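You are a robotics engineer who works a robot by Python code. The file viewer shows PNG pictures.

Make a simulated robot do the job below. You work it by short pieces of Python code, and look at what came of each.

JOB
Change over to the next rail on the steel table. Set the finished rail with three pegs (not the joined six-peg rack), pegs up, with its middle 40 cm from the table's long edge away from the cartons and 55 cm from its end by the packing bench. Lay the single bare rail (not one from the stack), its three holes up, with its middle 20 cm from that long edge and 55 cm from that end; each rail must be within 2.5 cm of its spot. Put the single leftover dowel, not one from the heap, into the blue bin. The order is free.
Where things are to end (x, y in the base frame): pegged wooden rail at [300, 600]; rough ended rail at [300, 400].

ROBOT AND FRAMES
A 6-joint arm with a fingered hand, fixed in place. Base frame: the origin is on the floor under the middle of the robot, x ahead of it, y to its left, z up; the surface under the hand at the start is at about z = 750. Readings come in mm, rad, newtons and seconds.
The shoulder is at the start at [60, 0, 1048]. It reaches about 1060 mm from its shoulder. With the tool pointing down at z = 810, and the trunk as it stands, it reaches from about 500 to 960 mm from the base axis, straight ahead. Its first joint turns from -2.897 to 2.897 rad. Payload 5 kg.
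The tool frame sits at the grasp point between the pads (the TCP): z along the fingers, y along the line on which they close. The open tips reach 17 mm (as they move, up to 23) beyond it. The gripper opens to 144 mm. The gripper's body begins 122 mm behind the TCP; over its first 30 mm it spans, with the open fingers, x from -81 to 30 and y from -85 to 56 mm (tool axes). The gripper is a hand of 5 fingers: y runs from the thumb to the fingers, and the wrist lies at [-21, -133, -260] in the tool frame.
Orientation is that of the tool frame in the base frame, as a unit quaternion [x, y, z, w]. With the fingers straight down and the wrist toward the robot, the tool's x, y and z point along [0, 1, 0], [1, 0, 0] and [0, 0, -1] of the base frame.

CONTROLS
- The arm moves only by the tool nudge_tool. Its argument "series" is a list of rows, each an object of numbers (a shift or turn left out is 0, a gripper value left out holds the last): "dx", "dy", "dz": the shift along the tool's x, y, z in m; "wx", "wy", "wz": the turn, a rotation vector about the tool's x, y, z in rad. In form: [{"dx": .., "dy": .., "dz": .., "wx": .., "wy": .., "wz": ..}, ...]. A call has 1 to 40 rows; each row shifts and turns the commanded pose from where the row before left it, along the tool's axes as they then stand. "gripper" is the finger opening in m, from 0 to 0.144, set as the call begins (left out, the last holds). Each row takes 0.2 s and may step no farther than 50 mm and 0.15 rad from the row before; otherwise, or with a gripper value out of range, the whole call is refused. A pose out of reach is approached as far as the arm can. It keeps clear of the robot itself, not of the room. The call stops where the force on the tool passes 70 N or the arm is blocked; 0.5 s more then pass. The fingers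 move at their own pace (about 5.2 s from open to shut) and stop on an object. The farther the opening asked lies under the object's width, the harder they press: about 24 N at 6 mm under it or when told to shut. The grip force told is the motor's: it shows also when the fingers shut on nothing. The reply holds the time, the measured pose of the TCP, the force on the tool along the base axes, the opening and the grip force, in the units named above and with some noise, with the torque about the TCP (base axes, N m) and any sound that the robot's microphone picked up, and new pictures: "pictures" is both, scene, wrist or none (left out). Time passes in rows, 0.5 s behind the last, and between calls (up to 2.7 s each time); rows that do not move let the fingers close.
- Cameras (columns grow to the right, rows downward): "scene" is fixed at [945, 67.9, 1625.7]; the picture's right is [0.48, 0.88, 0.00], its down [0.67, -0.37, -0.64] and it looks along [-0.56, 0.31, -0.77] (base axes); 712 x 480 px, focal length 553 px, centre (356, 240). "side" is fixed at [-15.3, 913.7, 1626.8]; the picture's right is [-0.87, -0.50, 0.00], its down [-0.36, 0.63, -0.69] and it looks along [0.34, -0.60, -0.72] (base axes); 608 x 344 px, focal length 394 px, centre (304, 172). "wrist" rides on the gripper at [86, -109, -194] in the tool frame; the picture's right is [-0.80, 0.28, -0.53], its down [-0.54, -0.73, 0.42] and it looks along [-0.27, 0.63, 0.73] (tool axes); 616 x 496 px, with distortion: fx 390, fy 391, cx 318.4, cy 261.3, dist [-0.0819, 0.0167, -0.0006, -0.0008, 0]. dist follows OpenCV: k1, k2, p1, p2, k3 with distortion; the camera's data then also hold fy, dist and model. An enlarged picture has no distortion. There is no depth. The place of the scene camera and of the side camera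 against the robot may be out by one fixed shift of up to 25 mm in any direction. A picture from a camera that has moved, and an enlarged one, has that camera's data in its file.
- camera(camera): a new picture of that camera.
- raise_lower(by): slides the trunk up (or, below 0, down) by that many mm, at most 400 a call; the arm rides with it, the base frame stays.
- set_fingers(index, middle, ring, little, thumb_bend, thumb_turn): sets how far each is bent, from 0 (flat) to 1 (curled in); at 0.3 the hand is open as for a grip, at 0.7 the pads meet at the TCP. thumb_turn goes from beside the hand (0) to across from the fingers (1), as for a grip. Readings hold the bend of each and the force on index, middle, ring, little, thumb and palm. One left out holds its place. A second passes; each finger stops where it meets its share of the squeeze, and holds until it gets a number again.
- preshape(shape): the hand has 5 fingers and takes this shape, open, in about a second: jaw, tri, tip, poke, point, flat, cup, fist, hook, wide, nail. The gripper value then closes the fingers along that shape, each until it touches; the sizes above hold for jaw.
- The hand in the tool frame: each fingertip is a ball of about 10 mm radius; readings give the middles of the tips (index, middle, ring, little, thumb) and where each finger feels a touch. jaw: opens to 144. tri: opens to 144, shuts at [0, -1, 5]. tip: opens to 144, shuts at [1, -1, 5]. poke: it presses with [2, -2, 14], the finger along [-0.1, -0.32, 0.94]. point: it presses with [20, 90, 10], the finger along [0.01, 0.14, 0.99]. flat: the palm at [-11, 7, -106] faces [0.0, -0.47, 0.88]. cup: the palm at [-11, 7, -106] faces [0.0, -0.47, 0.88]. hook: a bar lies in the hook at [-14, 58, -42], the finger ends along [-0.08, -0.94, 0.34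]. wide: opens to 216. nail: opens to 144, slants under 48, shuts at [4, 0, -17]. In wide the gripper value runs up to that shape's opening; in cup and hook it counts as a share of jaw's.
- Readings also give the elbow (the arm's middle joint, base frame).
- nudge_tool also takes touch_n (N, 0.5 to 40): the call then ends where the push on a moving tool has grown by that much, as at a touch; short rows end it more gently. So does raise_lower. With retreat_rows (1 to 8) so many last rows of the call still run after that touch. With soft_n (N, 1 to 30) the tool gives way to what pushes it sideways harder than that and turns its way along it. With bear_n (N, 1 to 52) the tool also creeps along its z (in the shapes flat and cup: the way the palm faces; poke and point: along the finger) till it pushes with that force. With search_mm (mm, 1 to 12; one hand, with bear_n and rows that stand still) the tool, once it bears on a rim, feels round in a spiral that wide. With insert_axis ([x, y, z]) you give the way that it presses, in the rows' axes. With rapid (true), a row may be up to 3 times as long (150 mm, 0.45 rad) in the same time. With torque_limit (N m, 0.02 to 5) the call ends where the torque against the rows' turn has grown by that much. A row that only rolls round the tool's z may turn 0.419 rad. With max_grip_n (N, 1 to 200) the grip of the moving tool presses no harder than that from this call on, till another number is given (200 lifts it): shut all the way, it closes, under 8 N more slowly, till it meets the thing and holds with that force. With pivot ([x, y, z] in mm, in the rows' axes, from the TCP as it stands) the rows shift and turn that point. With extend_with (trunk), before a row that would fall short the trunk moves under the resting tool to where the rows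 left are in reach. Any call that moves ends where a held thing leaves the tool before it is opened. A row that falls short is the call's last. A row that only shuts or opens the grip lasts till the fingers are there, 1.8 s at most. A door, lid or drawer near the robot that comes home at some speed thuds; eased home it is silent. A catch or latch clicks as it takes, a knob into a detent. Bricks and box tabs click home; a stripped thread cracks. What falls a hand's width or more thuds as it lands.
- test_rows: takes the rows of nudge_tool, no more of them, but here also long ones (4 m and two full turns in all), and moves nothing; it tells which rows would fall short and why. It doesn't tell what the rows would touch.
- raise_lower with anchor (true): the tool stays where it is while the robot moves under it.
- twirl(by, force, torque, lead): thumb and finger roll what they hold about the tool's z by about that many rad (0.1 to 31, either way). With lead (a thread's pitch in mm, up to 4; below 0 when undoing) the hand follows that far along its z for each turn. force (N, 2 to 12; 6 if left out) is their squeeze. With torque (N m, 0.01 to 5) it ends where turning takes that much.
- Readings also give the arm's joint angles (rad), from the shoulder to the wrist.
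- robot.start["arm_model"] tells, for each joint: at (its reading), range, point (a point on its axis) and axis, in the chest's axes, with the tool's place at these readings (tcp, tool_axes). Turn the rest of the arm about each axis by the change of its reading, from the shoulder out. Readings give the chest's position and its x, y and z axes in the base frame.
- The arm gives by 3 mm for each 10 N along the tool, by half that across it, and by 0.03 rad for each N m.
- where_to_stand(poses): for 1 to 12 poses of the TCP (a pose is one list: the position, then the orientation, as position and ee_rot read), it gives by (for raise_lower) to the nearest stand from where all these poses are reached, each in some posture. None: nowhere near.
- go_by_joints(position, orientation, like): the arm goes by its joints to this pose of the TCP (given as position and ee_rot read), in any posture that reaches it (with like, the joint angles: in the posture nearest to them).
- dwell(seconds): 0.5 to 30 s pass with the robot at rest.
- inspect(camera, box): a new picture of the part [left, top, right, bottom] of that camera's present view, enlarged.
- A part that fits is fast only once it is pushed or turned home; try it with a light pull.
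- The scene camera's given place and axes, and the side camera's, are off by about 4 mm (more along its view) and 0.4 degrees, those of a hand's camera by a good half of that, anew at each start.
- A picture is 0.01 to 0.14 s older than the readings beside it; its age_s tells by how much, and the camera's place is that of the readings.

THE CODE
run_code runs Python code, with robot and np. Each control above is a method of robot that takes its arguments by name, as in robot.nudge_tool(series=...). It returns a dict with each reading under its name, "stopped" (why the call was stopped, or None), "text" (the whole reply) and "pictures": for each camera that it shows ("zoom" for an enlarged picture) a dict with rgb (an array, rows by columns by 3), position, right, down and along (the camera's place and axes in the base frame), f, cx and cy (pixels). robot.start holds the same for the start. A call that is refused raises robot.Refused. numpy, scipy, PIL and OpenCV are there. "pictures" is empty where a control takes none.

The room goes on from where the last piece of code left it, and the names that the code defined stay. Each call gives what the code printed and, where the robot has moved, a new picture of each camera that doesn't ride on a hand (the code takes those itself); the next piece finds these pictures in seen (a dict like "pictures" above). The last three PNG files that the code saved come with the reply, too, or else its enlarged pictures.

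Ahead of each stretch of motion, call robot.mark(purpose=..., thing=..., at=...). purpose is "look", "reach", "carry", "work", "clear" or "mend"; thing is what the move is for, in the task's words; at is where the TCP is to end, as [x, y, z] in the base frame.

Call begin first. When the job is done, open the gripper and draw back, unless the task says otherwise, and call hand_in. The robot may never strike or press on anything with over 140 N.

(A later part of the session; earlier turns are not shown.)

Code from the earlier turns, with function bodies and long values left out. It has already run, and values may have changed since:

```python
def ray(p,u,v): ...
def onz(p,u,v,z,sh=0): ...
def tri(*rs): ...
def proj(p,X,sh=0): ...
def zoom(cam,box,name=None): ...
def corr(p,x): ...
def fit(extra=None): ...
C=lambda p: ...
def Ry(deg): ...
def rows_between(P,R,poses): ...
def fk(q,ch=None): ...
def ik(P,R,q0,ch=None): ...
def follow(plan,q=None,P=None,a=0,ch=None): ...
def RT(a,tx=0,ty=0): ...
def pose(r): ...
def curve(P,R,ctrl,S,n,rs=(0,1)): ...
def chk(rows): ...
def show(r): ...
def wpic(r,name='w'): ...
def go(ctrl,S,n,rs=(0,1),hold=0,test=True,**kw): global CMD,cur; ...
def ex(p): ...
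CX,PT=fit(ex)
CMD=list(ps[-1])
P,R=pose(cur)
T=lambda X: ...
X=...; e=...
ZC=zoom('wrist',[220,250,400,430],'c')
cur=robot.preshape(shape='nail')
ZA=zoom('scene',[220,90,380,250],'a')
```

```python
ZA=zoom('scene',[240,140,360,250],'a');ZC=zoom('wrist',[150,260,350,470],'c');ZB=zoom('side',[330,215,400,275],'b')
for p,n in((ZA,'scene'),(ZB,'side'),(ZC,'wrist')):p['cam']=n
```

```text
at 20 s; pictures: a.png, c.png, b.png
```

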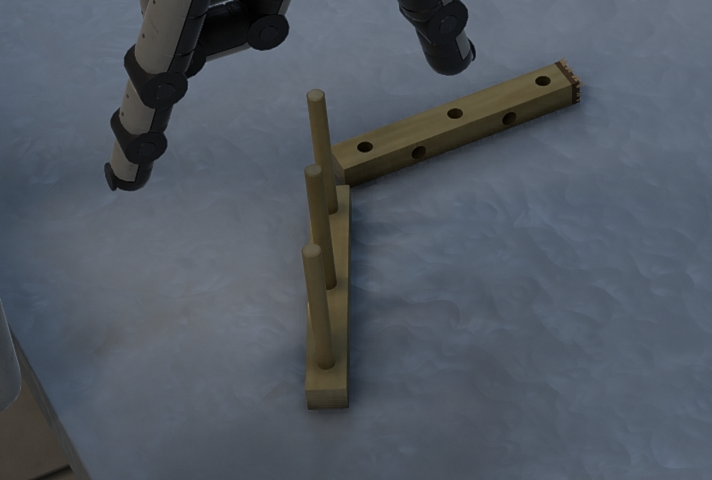

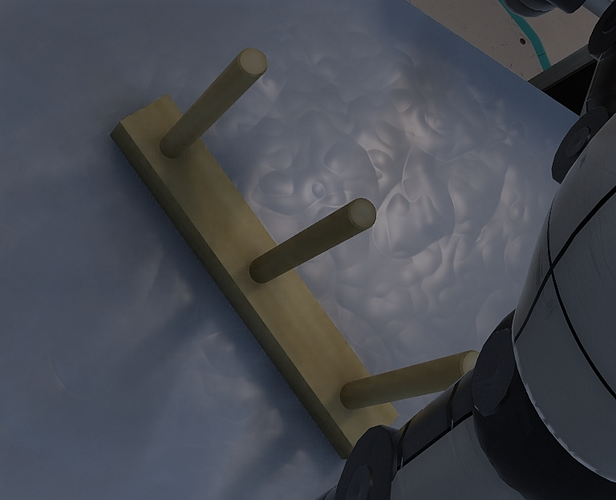

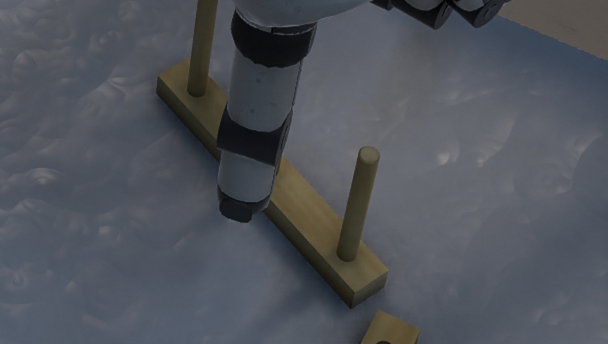

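```python
g3,e3=tri(ray(C(ZA),311,249),ray(C(ZC),253.5,62));g2,e2=tri(ray(C(ZA),313,170),ray(C(ZC),363,213));g1,e1=tri(ray(C(ZA),315.5,95),ray(C(ZB),369,154))
print(g1,e1,g2,e2,g3,e3)
print([onz(C(ZC),*uv,843.7) for uv in((363,213),(253.5,62))],[onz(C(ZA),*uv,843.7) for uv in((315.5,95),(313,170),(311,249))])
yaw=np.degrees(np.arctan2(*(g3-g2)[[1,0]]));print(yaw,np.degrees(np.arctan2(*(g3-g1)[[1,0]])))
M=(g2+g3)/2-[0.5,0.5,0]
assert abs(yaw+26)<5
robot.mark(purpose='mend',thing='finished rail with three pegs',at=[M[0],M[1],833])
go([[M[0],M[1],876],[M[0],M[1],862]],Ry(yaw),12,gripper=0.080,pictures='wrist')
ZA=zoom('scene',[240,130,360,240],'a');ZC=zoom('wrist',[200,240,400,480],'c')
for p,n in((ZA,'scene'),(ZC,'wrist')):p['cam']=n
P,R=pose(cur);print(T(g2),T(g3))
for X in (g2,g3,P+R@np.array(cur['fingertips'][0]),P+R@np.array(cur['fingertips'][4])):print(proj(C(ZA),X),proj(C(ZC),X))
```

```text
[101.8 370.7 843.5] [0.0, 0.0] [149.2 347.5 843.9] [0.3, 0.3] [196.7 324.8 844.1] [0.3, 0.3]
[array([148.9, 347.2, 843.7]), array([196.5, 324.4, 843.7])] [array([101.9, 370.7, 843.7]), array([149.4, 347.7, 843.7]), array([196.7, 325.1, 843.7])]
-25.53479928394264 -25.8116341135421
max step 4.6 0.12
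every row is in reach
stopped None
t 22.8
position [172.7, 336.5, 860.5]
ee_rot [0.845, 0.535, -0.004, 0.0]
force [0.4, -0.5, -0.6]
finger_gap 79.6
grip_force 0.0
finger forces [0.0, 0.0, 0.1, 0.0, 0.0, 0.0]
fingertips [[0.0, 50.1, 6.0], [-12.4, -5.8, -66.6], [-35.0, -10.1, -79.1], [-51.1, -10.8, -88.0], [0.4, -50.5, 3.5]]
joint angles [-1.609, 0.077, 0.0, 2.318, -1.004, 1.372, 2.033]
chest position [0.3, 1.3, 1047.6]
joints allow a turn about the tool's z of [2.094, -0.524]
[  0.  -25.9  16.7] [-0.2 26.8 16.3]
[312.4 213.3] [274.4 310. ]
[310.4 292.3] [328.8 163.8]
[308.1 313.6] [363.8  98.7]
[311.5 157.2] [264.6 387.7]
at 23 s; pictures: scene, side, a.png, c.png
```

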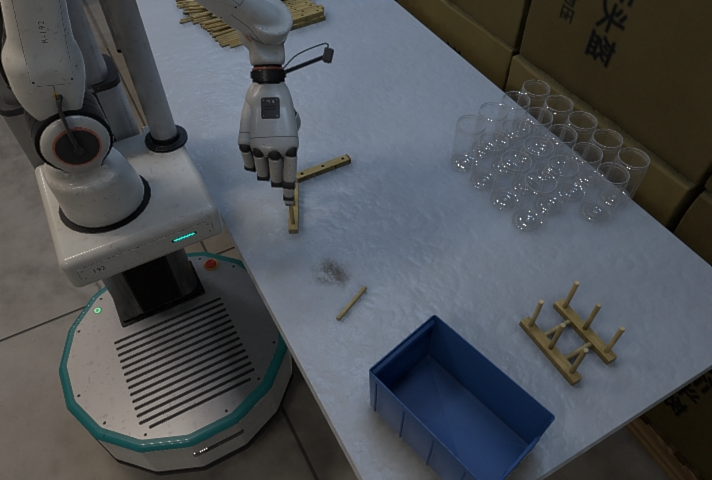

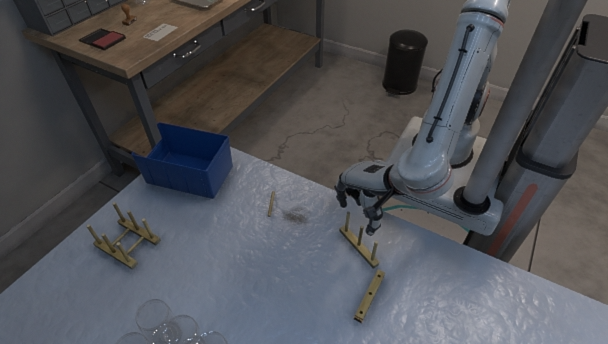

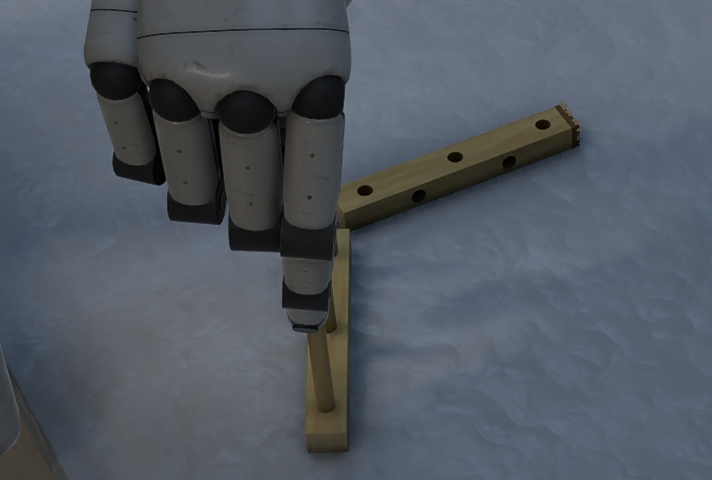

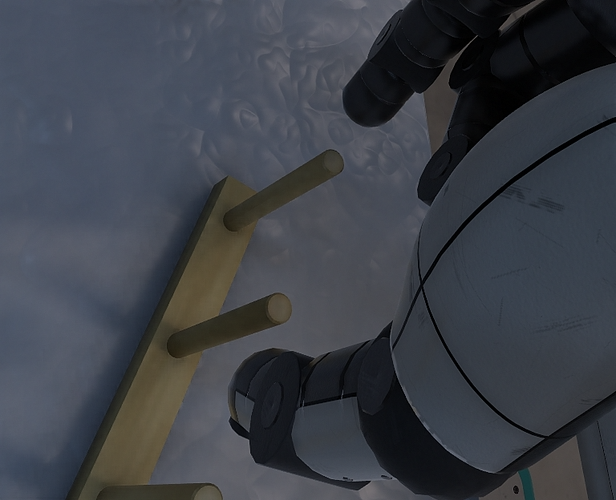

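```python
go([[M[0]+.2,M[1]+.2,831]],Ry(yaw),4,gripper=0.074)
cur=robot.nudge_tool(series=[dict(dx=0)]*6,gripper=0.053,max_grip_n=4,pictures='wrist');show(cur)
ZA=zoom('scene',[240,130,360,240],'a');ZC=zoom('wrist',[200,240,400,480],'c')
```

```text
max step 9.1 0.0
every row is in reach
stopped None
t 23.9
position [173.2, 337.0, 831.0]
ee_rot [0.846, 0.534, -0.003, 0.001]
force [-0.3, -0.4, 1.2]
finger_gap 72.6
grip_force 0.1
finger forces [0.0, 0.1, 0.0, 0.0, 0.1, 0.0]
fingertips [[0.3, 46.8, 5.7], [-12.4, -5.8, -66.6], [-35.0, -10.1, -79.1], [-51.1, -10.8, -88.0], [-0.4, -48.1, 3.0]]
joint angles [-1.611, 0.148, 0.0, 2.332, -0.997, 1.29, 2.121]
chest position [0.3, 1.5, 1047.6]
joints allow a turn about the tool's z of [2.094, -0.524]
stopped None
t 26.4
position [174.0, 337.1, 831.5]
ee_rot [0.846, 0.534, -0.003, 0.0]
force [0.3, -0.1, -1.0]
finger_gap 53.5
grip_force 0.1
finger forces [9.5, 0.0, 0.0, 0.0, 9.4, 0.0]
fingertips [[0.7, 38.4, -11.5], [-12.4, -5.8, -66.6], [-35.1, -10.0, -77.8], [-51.1, -10.8, -88.0], [-0.5, -37.7, -12.8]]
joint angles [-1.611, 0.147, 0.0, 2.332, -0.997, 1.29, 2.121]
chest position [0.3, 1.4, 1047.6]
mean force [0.04, 0.02, -0.24]
touch [[1.2, 30.6, -11.0], None, None, None, [0.8, -29.3, -12.4]]
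joints allow a turn about the tool's z of [2.094, -0.524]
at 26 s; pictures: scene, side, a.png, c.png
```

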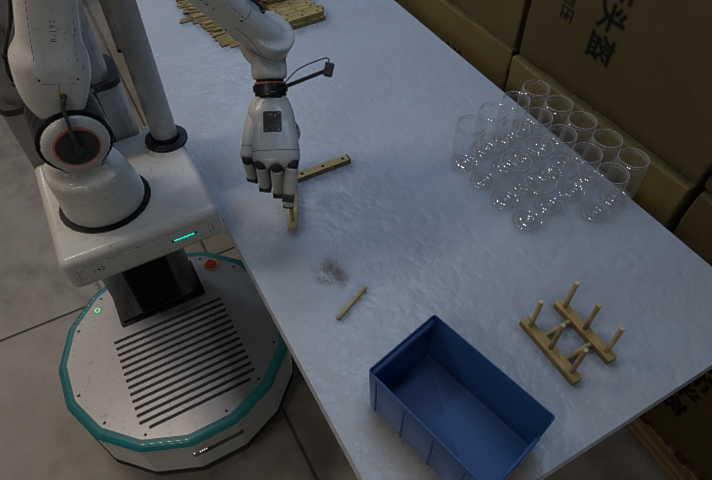

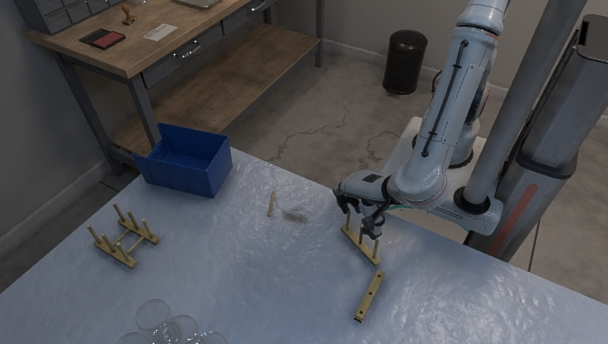

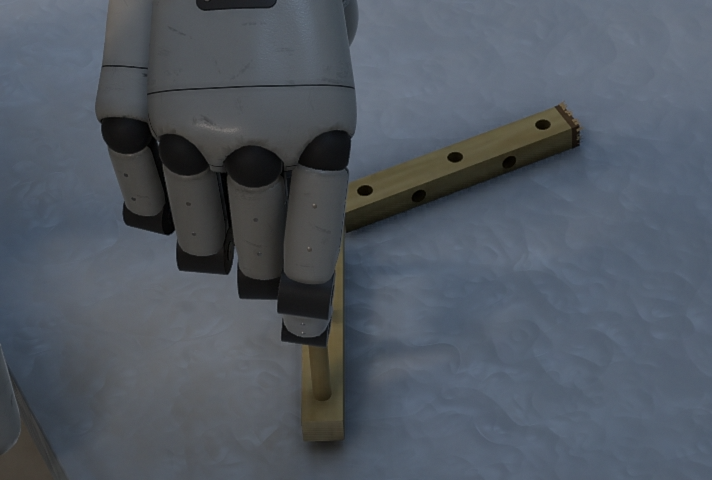

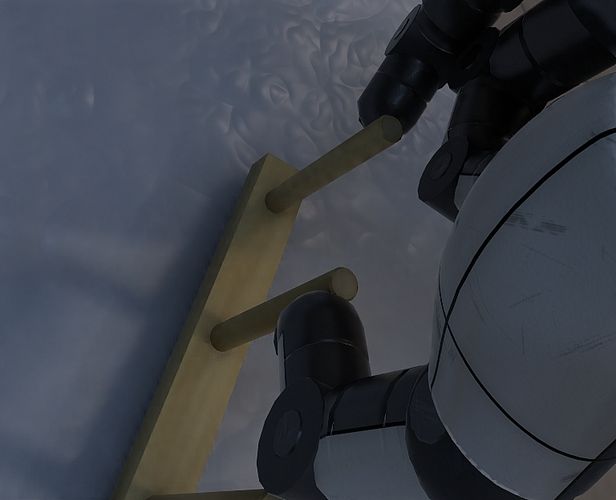

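```python
for p,n in((ZA,'scene'),(ZC,'wrist')):p['cam']=n
P,R=pose(cur)
def onx(p,u,v,x):
    o,d=ray(C(p),u,v);o=T(o);d=R.T@d;return o+d*(x-o[0])/d[0]
for uv in [(343,283),(389,128),(222,338),(276,202)]:print(onx(ZC,*uv,-0.3))
X,e=tri(ray(C(ZA),343,421),ray(C(ZC),268,153));print('front corner',X,e,T(X))
ZB=zoom('side',[330,205,400,275],'b');ZB['cam']='side'
W6=wpic(robot.camera(camera='wrist'))
```

```text
[ -0.3 -27.8 -22. ]
[ -0.3  23.2 -20.4]
[ -0.3 -31.   49.7]
[-0.3 20.4 49.9]
front corner [214.7 325.5 771.5] [0.6, 0.6] [ 7.3 41.9 59.8]
at 26 s; pictures: b.png, w.png
```

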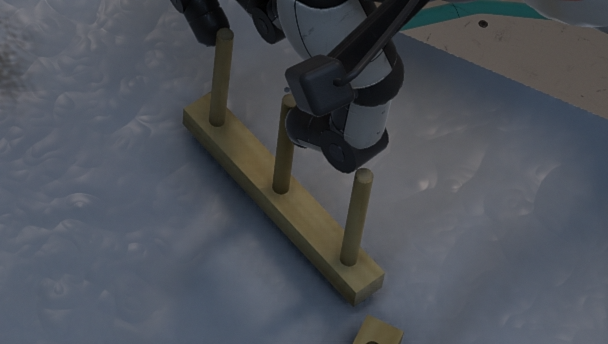

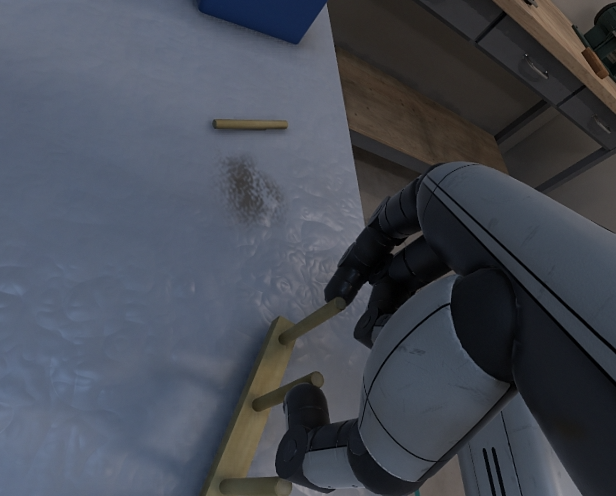

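```python
robot.mark(purpose='carry',thing='finished rail with three pegs',at=[326,600,825])
go([[185,345,839],[318,588,839],[326,600,833]],Ry(0),18,(0.05,.95),pictures='wrist');W7=wpic(cur)
ZA=zoom('scene',[380,150,500,260],'a');ZB=zoom('side',[170,250,290,344],'b')
```

```text
max step 22.0 0.036
every row is in reach
stopped None
t 30.5
position [327.7, 601.3, 833.8]
ee_rot [0.707, 0.707, -0.002, 0.0]
force [0.2, -0.8, -0.1]
finger_gap 53.6
grip_force 0.0
finger forces [12.8, 0.1, 0.0, 0.0, 12.8, 0.0]
fingertips [[0.8, 37.5, -11.2], [-12.4, -5.8, -66.6], [-35.1, -10.0, -77.8], [-51.1, -10.8, -88.0], [2.4, -37.9, -13.0]]
joint angles [-1.344, 0.635, 0.0, 1.58, -1.107, 1.103, 1.543]
chest position [-0.0, 2.6, 1047.3]
touch [[1.3, 29.8, -11.2], None, None, None, [1.7, -30.6, -13.6]]
joints allow a turn about the tool's z of [1.396, -0.873]
at 31 s; pictures: scene, side, w.png, a.png, b.png
```

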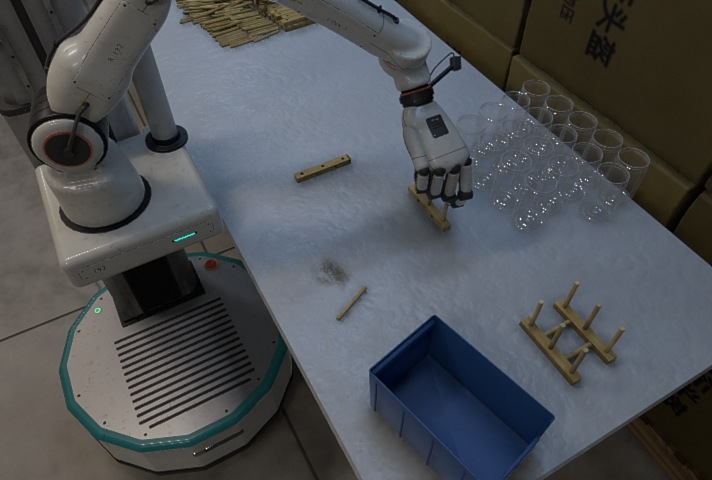

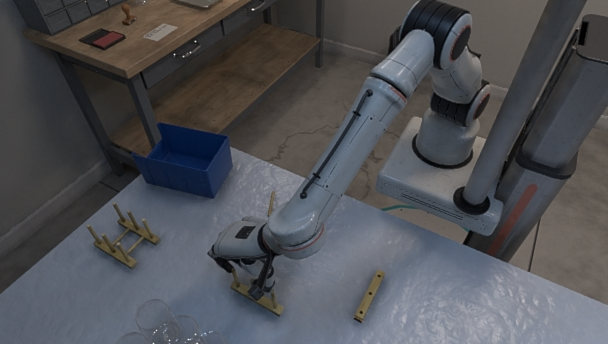

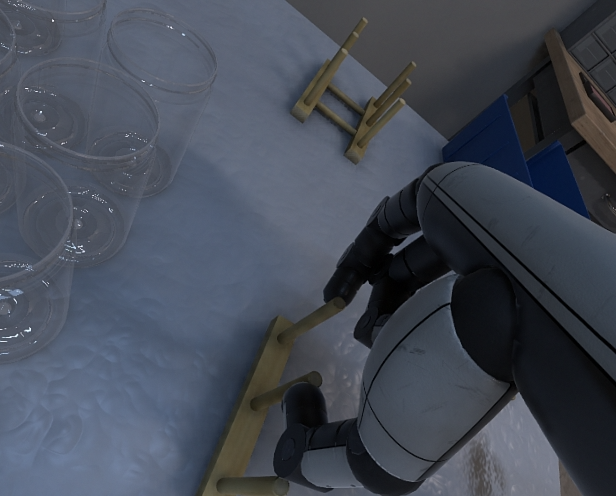

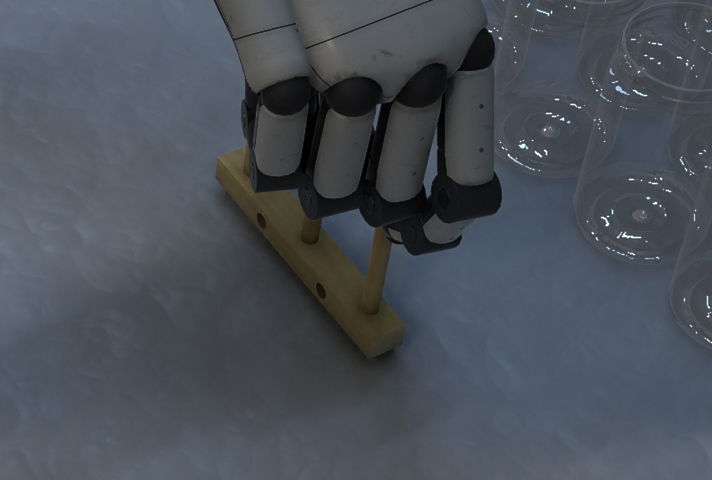

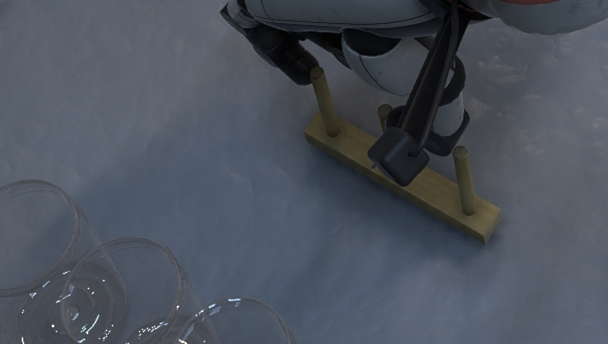

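```python
go([[326,600,820]],Ry(0),8,touch_n=1.5)
if cur['stopped'] and cur['position'][2]<829:
    robot.mark(purpose='clear',thing='finished rail with three pegs',at=[326,600,875])
    cur=robot.nudge_tool(series=[dict(dx=0)]*4,gripper=0.070,pictures='wrist');show(cur);wpic(cur)
ZA=zoom('scene',[380,150,500,260],'a');ZB=zoom('side',[170,250,290,344],'b')
```

```text
max step 2.0 0.0
every row is in reach
stopped stopped in row 6: the force on the tool changed by as much as was asked; the commanded pose now lies on the row's line, as far along as the tool got
t 32.4
position [326.6, 600.7, 825.6]
ee_rot [0.707, 0.707, -0.002, -0.001]
force [-0.4, -0.5, 0.1]
finger_gap 52.7
grip_force 0.1
finger forces [14.4, 0.0, 0.0, 0.0, 14.2, 0.0]
fingertips [[1.0, 37.4, -11.7], [-12.4, -5.8, -66.6], [-35.1, -10.0, -77.8], [-51.1, -10.8, -88.0], [2.4, -37.9, -13.0]]
joint angles [-1.342, 0.649, 0.0, 1.58, -1.108, 1.089, 1.559]
chest position [0.1, 2.6, 1047.3]
touch [[1.4, 30.3, -11.4], None, None, None, [1.8, -29.6, -13.2]]
joints allow a turn about the tool's z of [1.396, -0.873]
stopped in row 6 the force on the tool changed by as much as was asked; the commanded pose now lies on the row's line, as far along as the tool got
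stopped None
t 33.8
position [326.6, 600.7, 825.7]
ee_rot [0.707, 0.707, -0.001, 0.0]
force [0.6, 0.7, -0.5]
finger_gap 71.0
grip_force 0.0
finger forces [0.1, 0.0, 0.1, 0.0, 0.0, 0.0]
fingertips [[0.1, 44.8, 4.2], [-12.4, -5.8, -66.6], [-35.1, -10.0, -77.8], [-51.1, -10.8, -88.0], [0.3, -45.9, 3.3]]
joint angles [-1.342, 0.649, 0.0, 1.58, -1.11, 1.091, 1.56]
chest position [-0.0, 2.6, 1047.3]
mean force [0.19, -0.09, 0.86]
joints allow a turn about the tool's z of [1.396, -0.873]
at 34 s; pictures: scene, side, w.png, a.png, b.png
```

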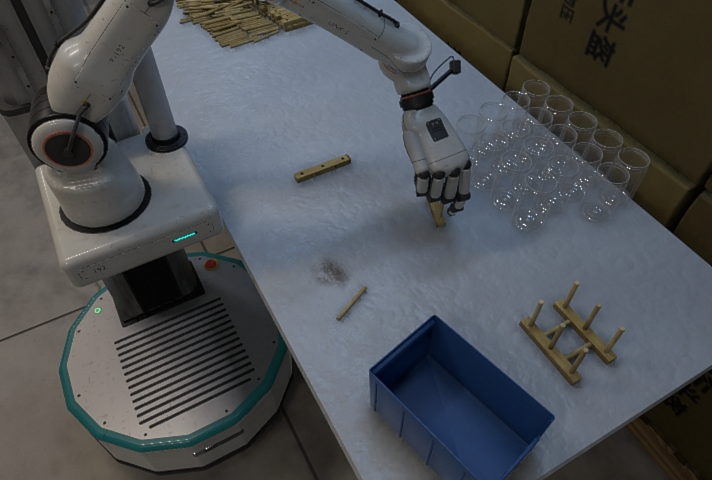

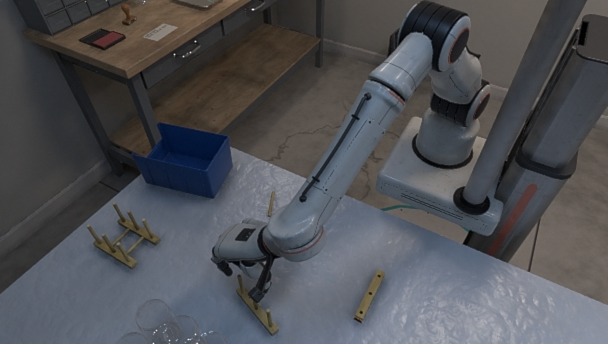

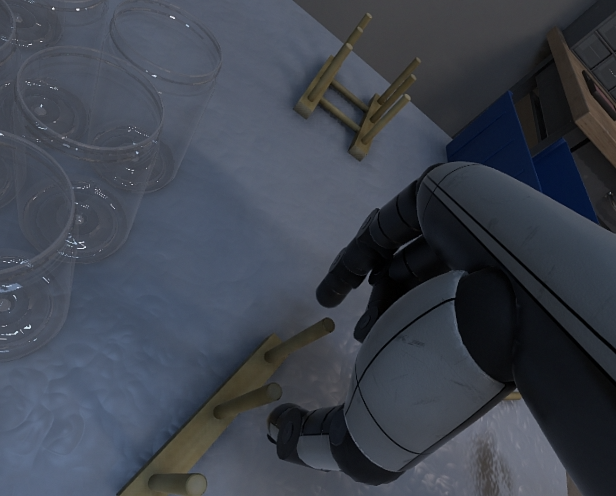

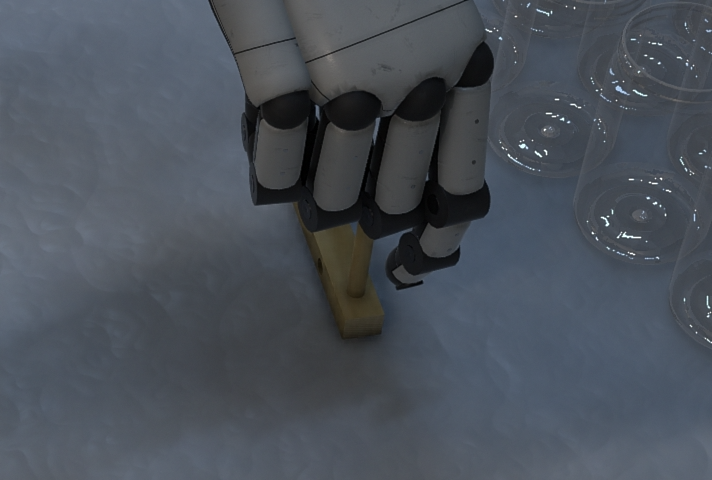

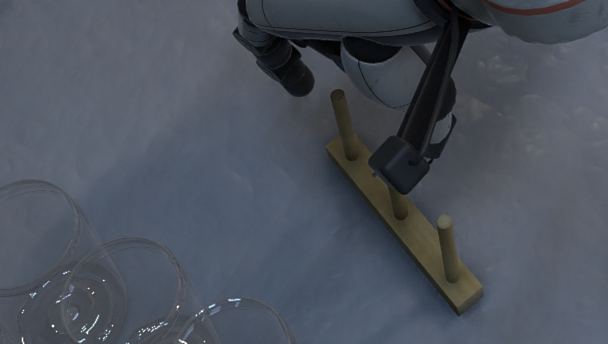

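```python
for p,n in((ZA,'scene'),(ZB,'side')):p['cam']=n
W8=cur['pictures']['wrist']
P,R=pose(cur)
for uv in [(197,485),(275,391),(329,326)]:X=onz(C(W8),*uv,843.7);print(X,T(X))
for uv in [(444,221),(338,94)]:print(onz(C(ZB),*uv,843.7))
for uv in [(453,276),(401,214),(352,155)]:print(onz(C(ZB),*uv,765))
ZC=zoom('wrist',[110,260,400,496],'c');ZC['cam']='wrist'
```

```text
[234.9 638.7 843.7] [ 38.  -91.8 -17.9]
[285.5 621.5 843.7] [ 20.8 -41.1 -18. ]
[334.6 604.5 843.7] [  3.8   8.  -18. ]
[232.7 641.6 843.7]
[333.7 606.7 843.7]
[232.8 641.4 765. ]
[283.2 624.7 765. ]
[333.7 607.7 765. ]
at 34 s; pictures: c.png
```

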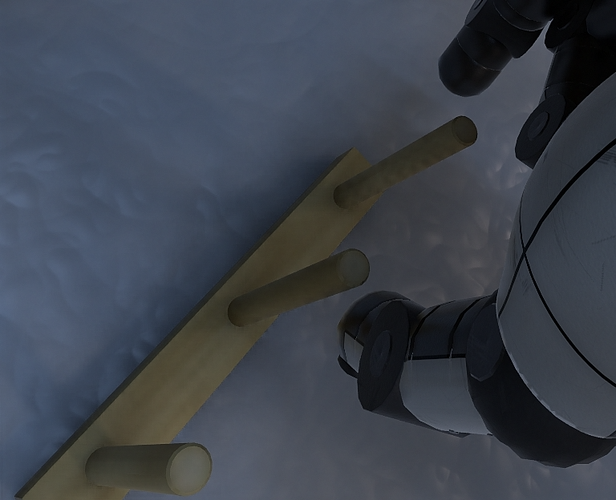

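```python
g2=onz(C(ZC),353,268,843.7);g3=onz(C(ZC),464,131,843.7);g1=onz(C(ZC),189,469,843.7)
print(g1,g2,g3,'index seen',T(onz(C(ZC),467,68,P[2]-4.2)))
yaw=np.degrees(np.arctan2(*(g3-g1)[[1,0]]));M=(g2+g3)/2+Ry(yaw)@[0.9,0,0];M[2]=827;print(yaw,M)
robot.mark(purpose='mend',thing='finished rail with three pegs',at=list(M))
CMD=[np.array([326.0,600.2,825.5]),Ry(0)]
go([[306,601,829],M-[.5,.5,0]],Ry(yaw),8,(0.3,1),pictures='wrist')
ZC=zoom('wrist',[200,240,400,480],'c');ZC['cam']='wrist';ZA=zoom('scene',[380,150,500,260],'a')
P,R=pose(cur);print(T(g2),T(g3))
for X in (g2,g3,P+R@np.array(cur['fingertips'][0]),P+R@np.array(cur['fingertips'][4])):print(proj(C(ZC),X))
```

```text
[234.8 639.  843.7] [284.9 621.9 843.7] [335.  605.1 843.7] index seen [ 0.  44.9  4.1]
-18.6936347451796 [310.3 614.4 827. ]
max step 4.0 0.073
every row is in reach
stopped None
t 35.7
position [310.5, 615.2, 826.1]
ee_rot [0.813, 0.582, -0.001, 0.002]
force [0.2, 0.0, -0.2]
finger_gap 71.0
grip_force 0.1
finger forces [0.0, 0.0, 0.1, 0.0, 0.0, 0.1]
fingertips [[0.1, 44.8, 4.2], [-12.4, -5.8, -66.6], [-35.1, -10.0, -77.8], [-51.1, -10.8, -88.0], [0.3, -45.9, 3.3]]
joint angles [-1.389, 0.782, 0.0, 1.344, -1.103, 1.44, 1.616]
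chest position [-0.0, 2.8, 1047.3]
joints allow a turn about the tool's z of [0.873, -1.222]
[ -1.9 -26.3 -17.6] [ -1.7  26.5 -17.5]
[340.1 286.4]
[389.8 127.1]
[362.5 103.9]
[270.6 365.9]
at 36 s; pictures: scene, side, c.png, a.png
```

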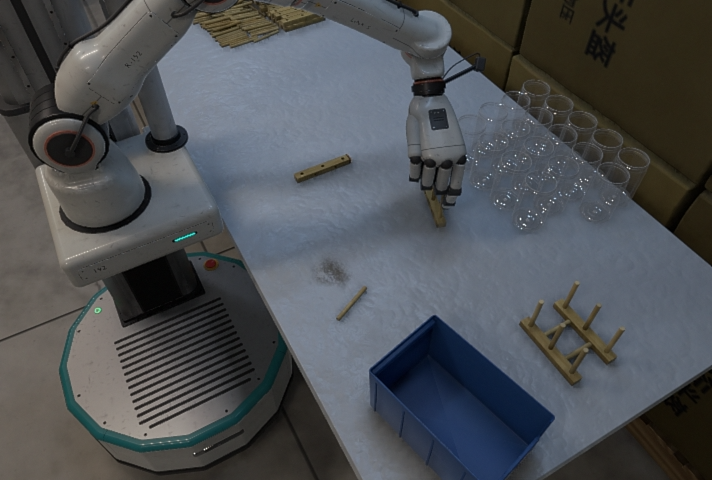

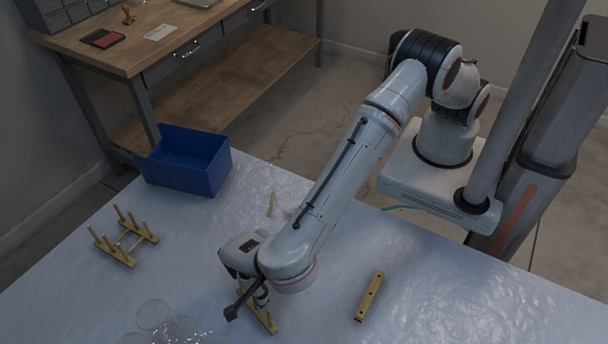

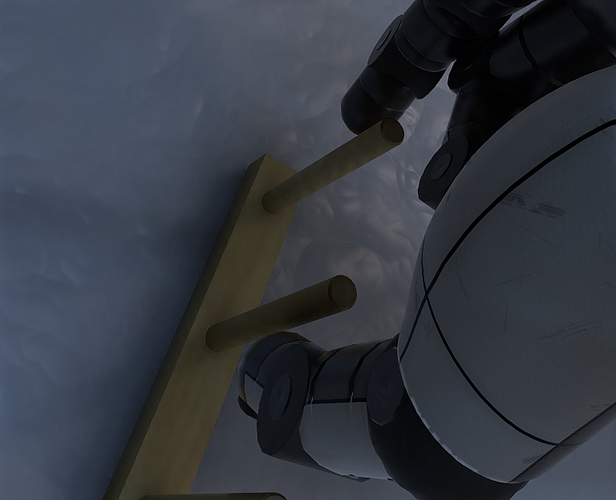

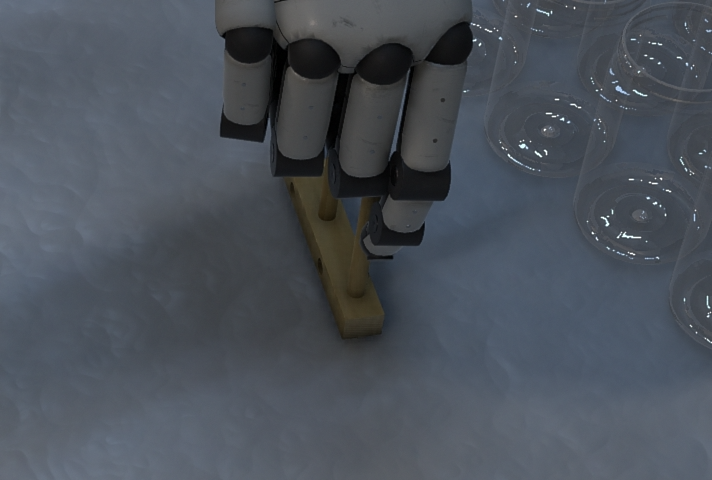

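```python
go([CMD[0]+Ry(yaw)@[-1.3,0,0]],Ry(yaw),2,hold=3,gripper=0.060,pictures='wrist')
ZC=zoom('wrist',[200,240,400,480],'c');ZC['cam']='wrist';ZA=zoom('scene',[380,150,500,260],'a')
```

```text
max step 0.6 0.0
every row is in reach
stopped None
t 37.0
position [310.6, 615.1, 826.1]
ee_rot [0.813, 0.583, -0.001, 0.003]
force [-0.1, 0.6, -0.6]
finger_gap 59.9
grip_force 0.0
finger forces [0.3, 0.0, 0.1, 0.0, 0.5, 0.1]
fingertips [[0.4, 40.1, -5.4], [-12.4, -5.8, -66.6], [-35.1, -10.0, -77.8], [-51.1, -10.8, -88.0], [-0.1, -40.8, -6.9]]
joint angles [-1.389, 0.782, 0.0, 1.346, -1.101, 1.44, 1.616]
chest position [-0.0, 2.8, 1047.3]
mean force [-0.2, 0.17, -0.3]
touch [[0.1, 31.5, -6.0], None, None, None, [-0.6, -30.8, -7.2]]
joints allow a turn about the tool's z of [0.873, -1.222]
at 37 s; pictures: scene, side, c.png, a.png
```

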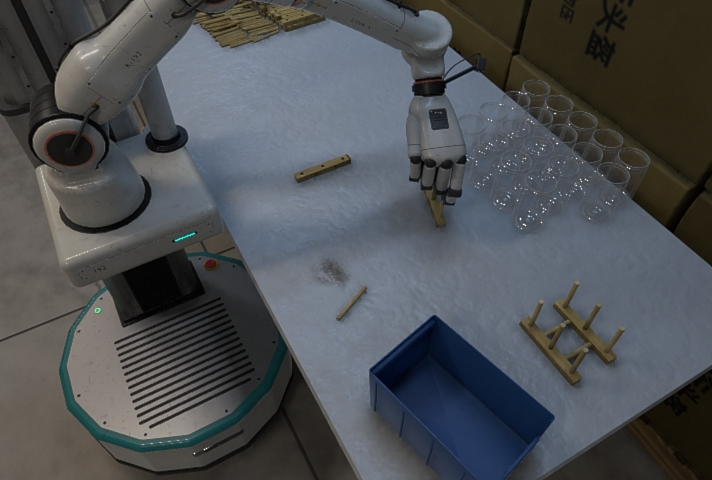

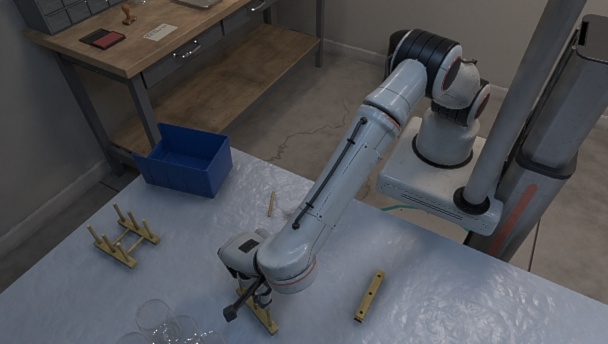

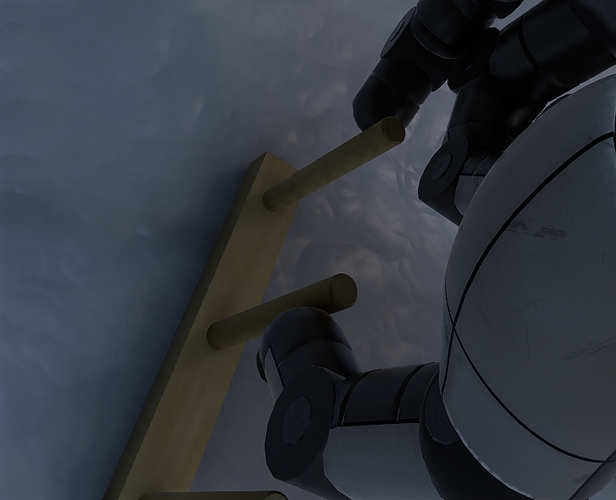

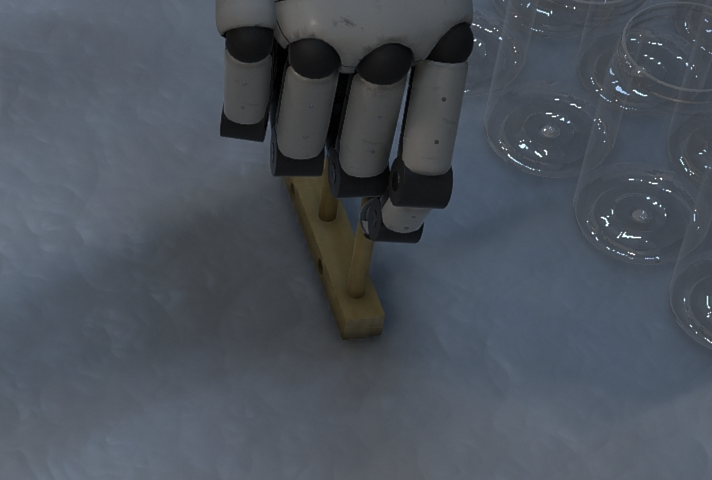

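```python
robot.mark(purpose='mend',thing='finished rail with three pegs',at=[326,600,826])
cur=robot.nudge_tool(series=[dict(dx=0)],gripper=0.0568);show(cur)
if min(cur['finger forces'][0],cur['finger forces'][4])>1.2:
    go([[314,611,831],[326,600.5,830],[326,600.5,826.3]],Ry(0),8,(0.1,.9),pictures='wrist')
ZC=zoom('wrist',[200,240,400,480],'c');ZC['cam']='wrist';ZA=zoom('scene',[380,150,500,260],'a');ZB=zoom('side',[170,250,290,344],'b')
```

```text
stopped None
t 37.7
position [310.6, 615.1, 826.1]
ee_rot [0.813, 0.583, -0.001, 0.003]
force [-0.1, -0.3, 0.0]
finger_gap 59.8
grip_force 3.7
finger forces [2.6, 0.0, 0.0, 0.0, 2.6, 0.0]
fingertips [[-0.3, 39.0, -5.7], [-11.6, -6.6, -74.7], [-34.2, -11.4, -83.7], [-50.8, -11.0, -93.0], [-0.2, -40.7, -7.1]]
joint angles [-1.389, 0.782, 0.0, 1.346, -1.101, 1.44, 1.616]
chest position [-0.0, 2.8, 1047.3]
mean force [-0.02, -0.13, 0.03]
touch [[0.0, 29.5, -6.4], None, None, None, [0.2, -30.9, -7.1]]
joints allow a turn about the tool's z of [0.873, -1.222]
max step 3.7 0.064
every row is in reach
stopped None
t 39.7
position [327.0, 602.7, 826.2]
ee_rot [0.706, 0.709, -0.004, -0.002]
force [-0.5, -0.6, -0.9]
finger_gap 59.4
grip_force 3.6
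finger forces [2.8, 0.1, 0.0, 0.0, 2.7, 0.0]
fingertips [[-0.3, 39.0, -5.7], [-11.8, -5.1, -77.3], [-35.2, -8.1, -89.3], [-52.2, -9.8, -96.3], [1.4, -40.5, -8.0]]
joint angles [-1.34, 0.646, 0.0, 1.58, -1.103, 1.087, 1.552]
chest position [0.1, 2.7, 1047.3]
touch [[-0.4, 30.9, -5.7], None, None, None, [0.6, -29.8, -7.6]]
joints allow a turn about the tool's z of [1.396, -0.873]
at 40 s; pictures: scene, side, c.png, a.png, b.png
```

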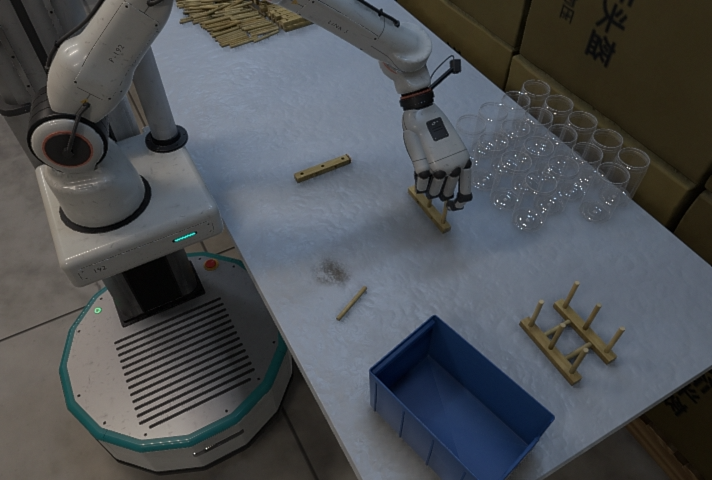

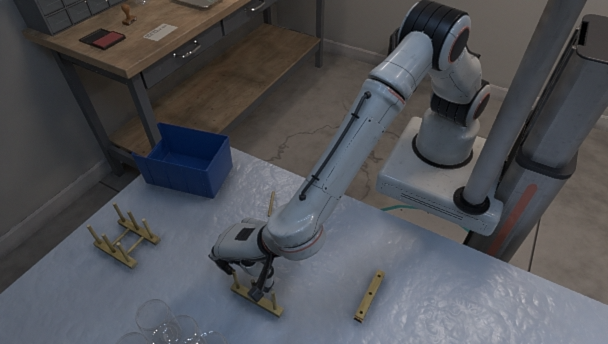

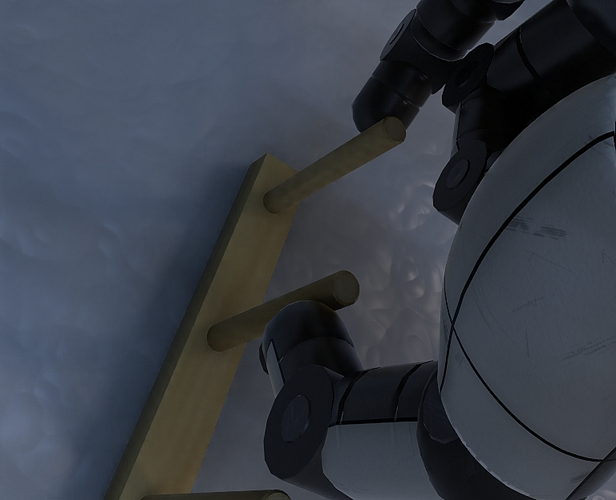

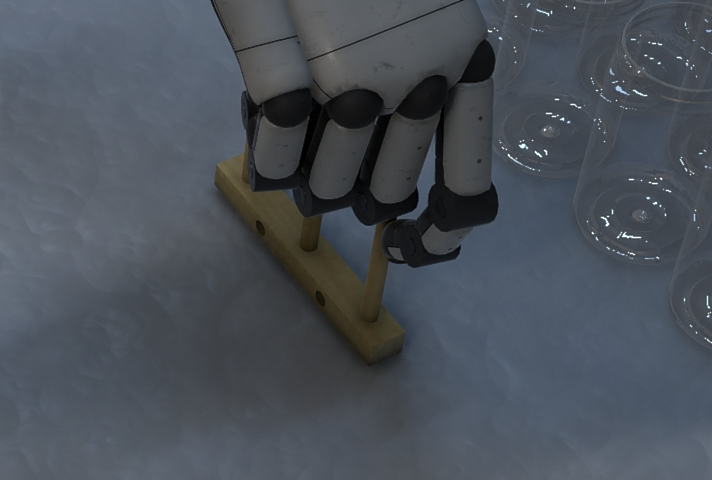

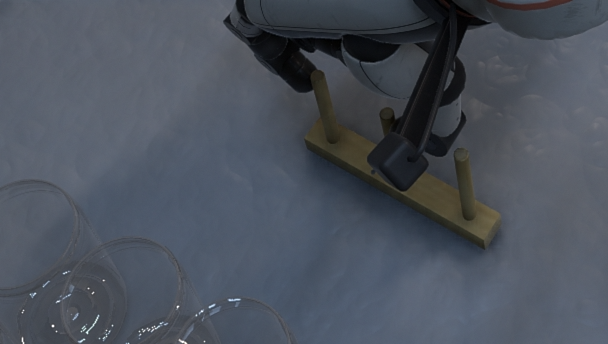

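```python
robot.mark(purpose='clear',thing='finished rail with three pegs',at=[326,600,872])
cur=robot.nudge_tool(series=[dict(dx=0)],gripper=0.0645);show(cur)
ZC=zoom('wrist',[200,240,400,480],'c');ZC['cam']='wrist';ZB=zoom('side',[170,250,290,344],'b')
for a,tx,ty in [(0,0,-12),(0,0,-15),(0,1,-10),(0,2,-5),(0,3,-3),(0,3,-5),(0,4,0),(0,5,0)]:
    S=RT(a,tx,ty)
    pl=[([326,600,875],Ry(0)),([200,520,860],S),([120,480,830],S),([69,460,790],S),([69,460,752],S),([69,460,775],S),([300,400,780],S),([300,400,752],S)]
    print(a,tx,ty,robot.test_rows(series=rows_between(*CMD,pl))['text'].split('\n')[0][:150])
```

```text
stopped None
t 40.8
position [326.8, 602.7, 826.4]
ee_rot [0.706, 0.708, -0.003, -0.002]
force [0.6, -1.0, -0.4]
finger_gap 64.5
grip_force 0.0
finger forces [0.0, 0.0, 0.0, 0.0, 0.1, 0.1]
fingertips [[0.1, 42.4, -1.1], [-11.9, -6.3, -71.0], [-35.6, -9.7, -82.8], [-51.9, -12.1, -90.6], [0.5, -42.7, -1.6]]
joint angles [-1.342, 0.646, 0.0, 1.58, -1.103, 1.089, 1.552]
chest position [-0.0, 2.6, 1047.3]
mean force [0.19, 0.05, -0.16]
joints allow a turn about the tool's z of [1.396, -0.873]
0 0 -12 would fall short: row 5 (row 5: the arm would meet the robot's body; short by 24.0 mm and 0.0 rad; another posture of the arm reaches the last pose; w
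0 0 -15 every row is in reach
0 1 -10 every row is in reach
0 2 -5 every row is in reach
0 3 -3 every row is in reach
0 3 -5 every row is in reach
0 4 0 every row is in reach
0 5 0 every row is in reach
at 41 s; pictures: scene, side, c.png, b.png
```

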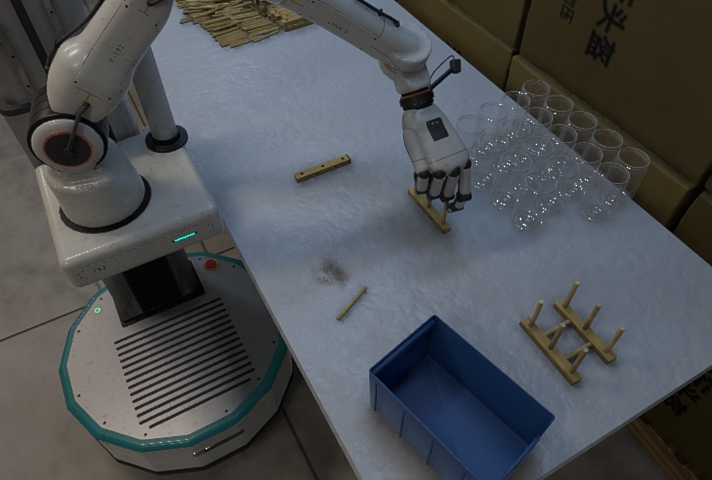

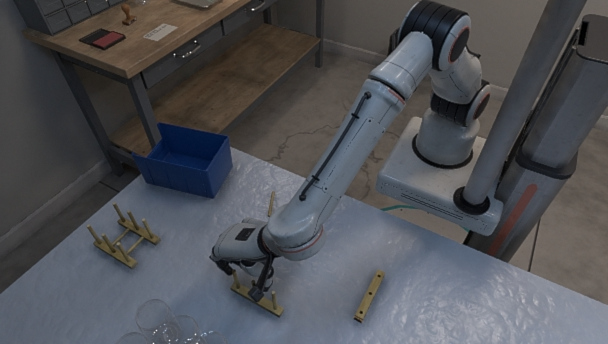

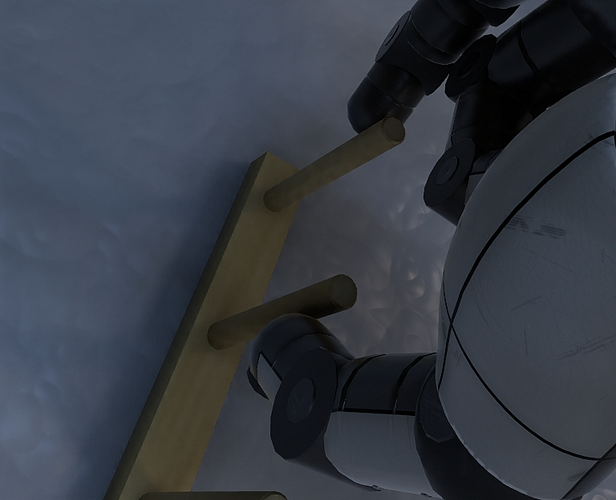

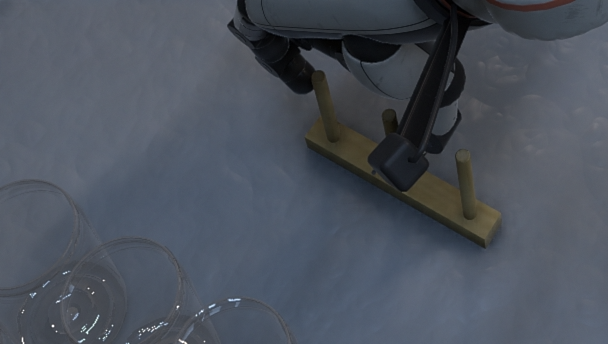

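```python
for h in (40,60,80,100):
  for tx,ty in((0,0),(0,-4),(1,-2)):
    S=RT(0,tx,ty)
    pl=[([326,600,875],Ry(0)),([200,520,860-h],S),([100,470,800-h],S),([69,460,778-h],S),([69,460,752-h],S),([69,460,765-h],S),([300,400,770-h],S),([300,400,752-h],S),([330,390,790-h],S),([429,340,780-h],Ry(25)),([429,340,746-h],Ry(25))]
    print(h,tx,ty,robot.test_rows(series=rows_between(*CMD,pl))['text'].split('\n')[0][:130])
```

```text
40 0 0 would fall short: row 4, 5, 6 (row 4: the arm would meet the robot's body; short by 17.0 mm and 0.0 rad; another posture of the ar
40 0 -4 would fall short: row 4, 5, 6 (row 4: the arm would meet the robot's body; short by 12.0 mm and 0.0 rad; another posture of the ar
40 1 -2 would fall short: row 4, 5, 6 (row 4: the arm would meet the robot's body; short by 9.0 mm and 0.0 rad; another posture of the arm
60 0 0 would fall short: row 4, 5, 6 (row 4: the arm would meet the robot's body; short by 17.0 mm and 0.0 rad; another posture of the ar
60 0 -4 would fall short: row 4, 5, 6 (row 4: the arm would meet the robot's body; short by 12.0 mm and 0.0 rad; another posture of the ar
60 1 -2 would fall short: row 4, 5, 6 (row 4: the arm would meet the robot's body; short by 9.0 mm and 0.0 rad; another posture of the arm
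80 0 0 would fall short: row 4, 5, 6 (row 4: the arm would meet the robot's body; short by 17.0 mm and 0.0 rad; another posture of the ar
80 0 -4 would fall short: row 4 (row 4: the arm would meet the robot's body; short by 5.0 mm and 0.0 rad; another posture of the arm reach
80 1 -2 would fall short: row 4 (row 4: the arm would meet the robot's body; short by 7.0 mm and 0.0 rad; another posture of the arm reach
100 0 0 every row is in reach
100 0 -4 every row is in reach
100 1 -2 every row is in reach
at 41 s; pictures: scene, side
```

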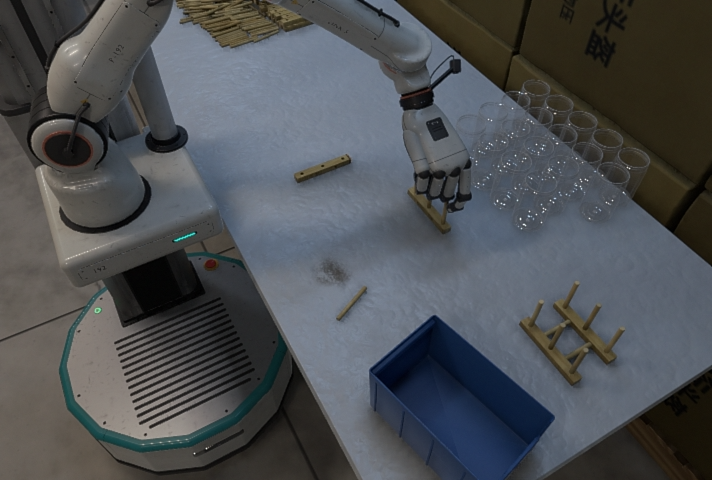

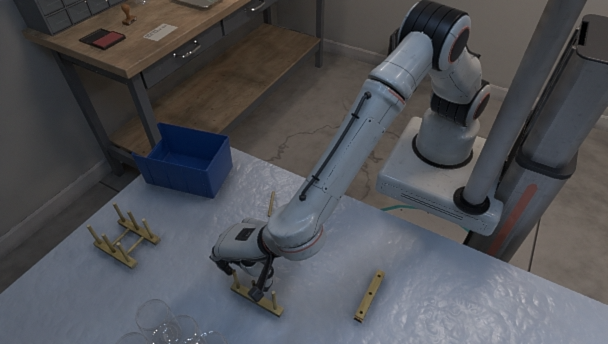

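```python
robot.mark(purpose='clear',thing='finished rail with three pegs',at=[326,601,931])
cur=robot.raise_lower(by=105);show(cur)
CMD=[CMD[0]+[0,0,105],CMD[1]]
assert abs(cur['position'][2]-CMD[0][2])<5
robot.mark(purpose='reach',thing='single bare rail',at=[69,459.5,748])
go([[150,500,810],[72,461,786],[69,459.5,776]],Ry(0),14,gripper=0.032,pictures='wrist');W9=wpic(cur)
ZC=zoom('wrist',[180,230,440,450],'c');ZC['cam']='wrist';ZA=zoom('scene',[270,120,380,210],'a');ZA['cam']='scene'
P,R=pose(cur)
for X in (PT['h1'],PT['h2'],PT['h3'],P+R@np.array(cur['fingertips'][0]),P+R@np.array(cur['fingertips'][4])):print(T(X),proj(C(ZC),X))
```

```text
stopped None
t 42.6
position [326.9, 602.0, 929.6]
ee_rot [0.706, 0.708, -0.004, -0.002]
force [0.2, -0.2, -0.3]
finger_gap 64.5
grip_force 0.0
finger forces [0.0, 0.0, 0.0, 0.0, 0.0, 0.0]
fingertips [[0.1, 42.4, -1.1], [-12.2, -5.6, -67.7], [-35.5, -9.4, -78.7], [-51.9, -11.3, -87.8], [0.5, -42.7, -1.6]]
joint angles [-1.342, 0.646, 0.0, 1.58, -1.103, 1.089, 1.552]
chest position [1.3, 1.7, 1152.1]
max step 30.5 0.0
every row is in reach
stopped None
t 45.9
position [68.2, 460.2, 776.2]
ee_rot [0.707, 0.708, 0.0, -0.001]
force [-0.4, 0.0, -0.4]
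finger_gap 32.9
grip_force 0.1
finger forces [0.1, 0.0, 0.1, 0.0, 0.0, 0.1]
fingertips [[3.0, 27.3, -16.7], [-12.2, -5.0, -66.5], [-35.1, -9.5, -78.3], [-52.8, -12.7, -86.3], [3.5, -27.8, -18.4]]
joint angles [-1.845, 0.693, 0.0, 2.047, -1.155, 0.969, 2.353]
chest position [0.2, 2.5, 1151.2]
joints allow a turn about the tool's z of [2.094, 0.0]
[-54.    0.7  11.1] [438.  357.3]
[-0.6  0.8 11.2] [292.8 270.6]
[52.6  0.6 11.3] [130.2 174.9]
[  3.   27.3 -16.7] [362.7 154.8]
[  3.5 -27.8 -18.4] [304.3 335.9]
at 46 s; pictures: scene, side, w.png, c.png, a.png
```

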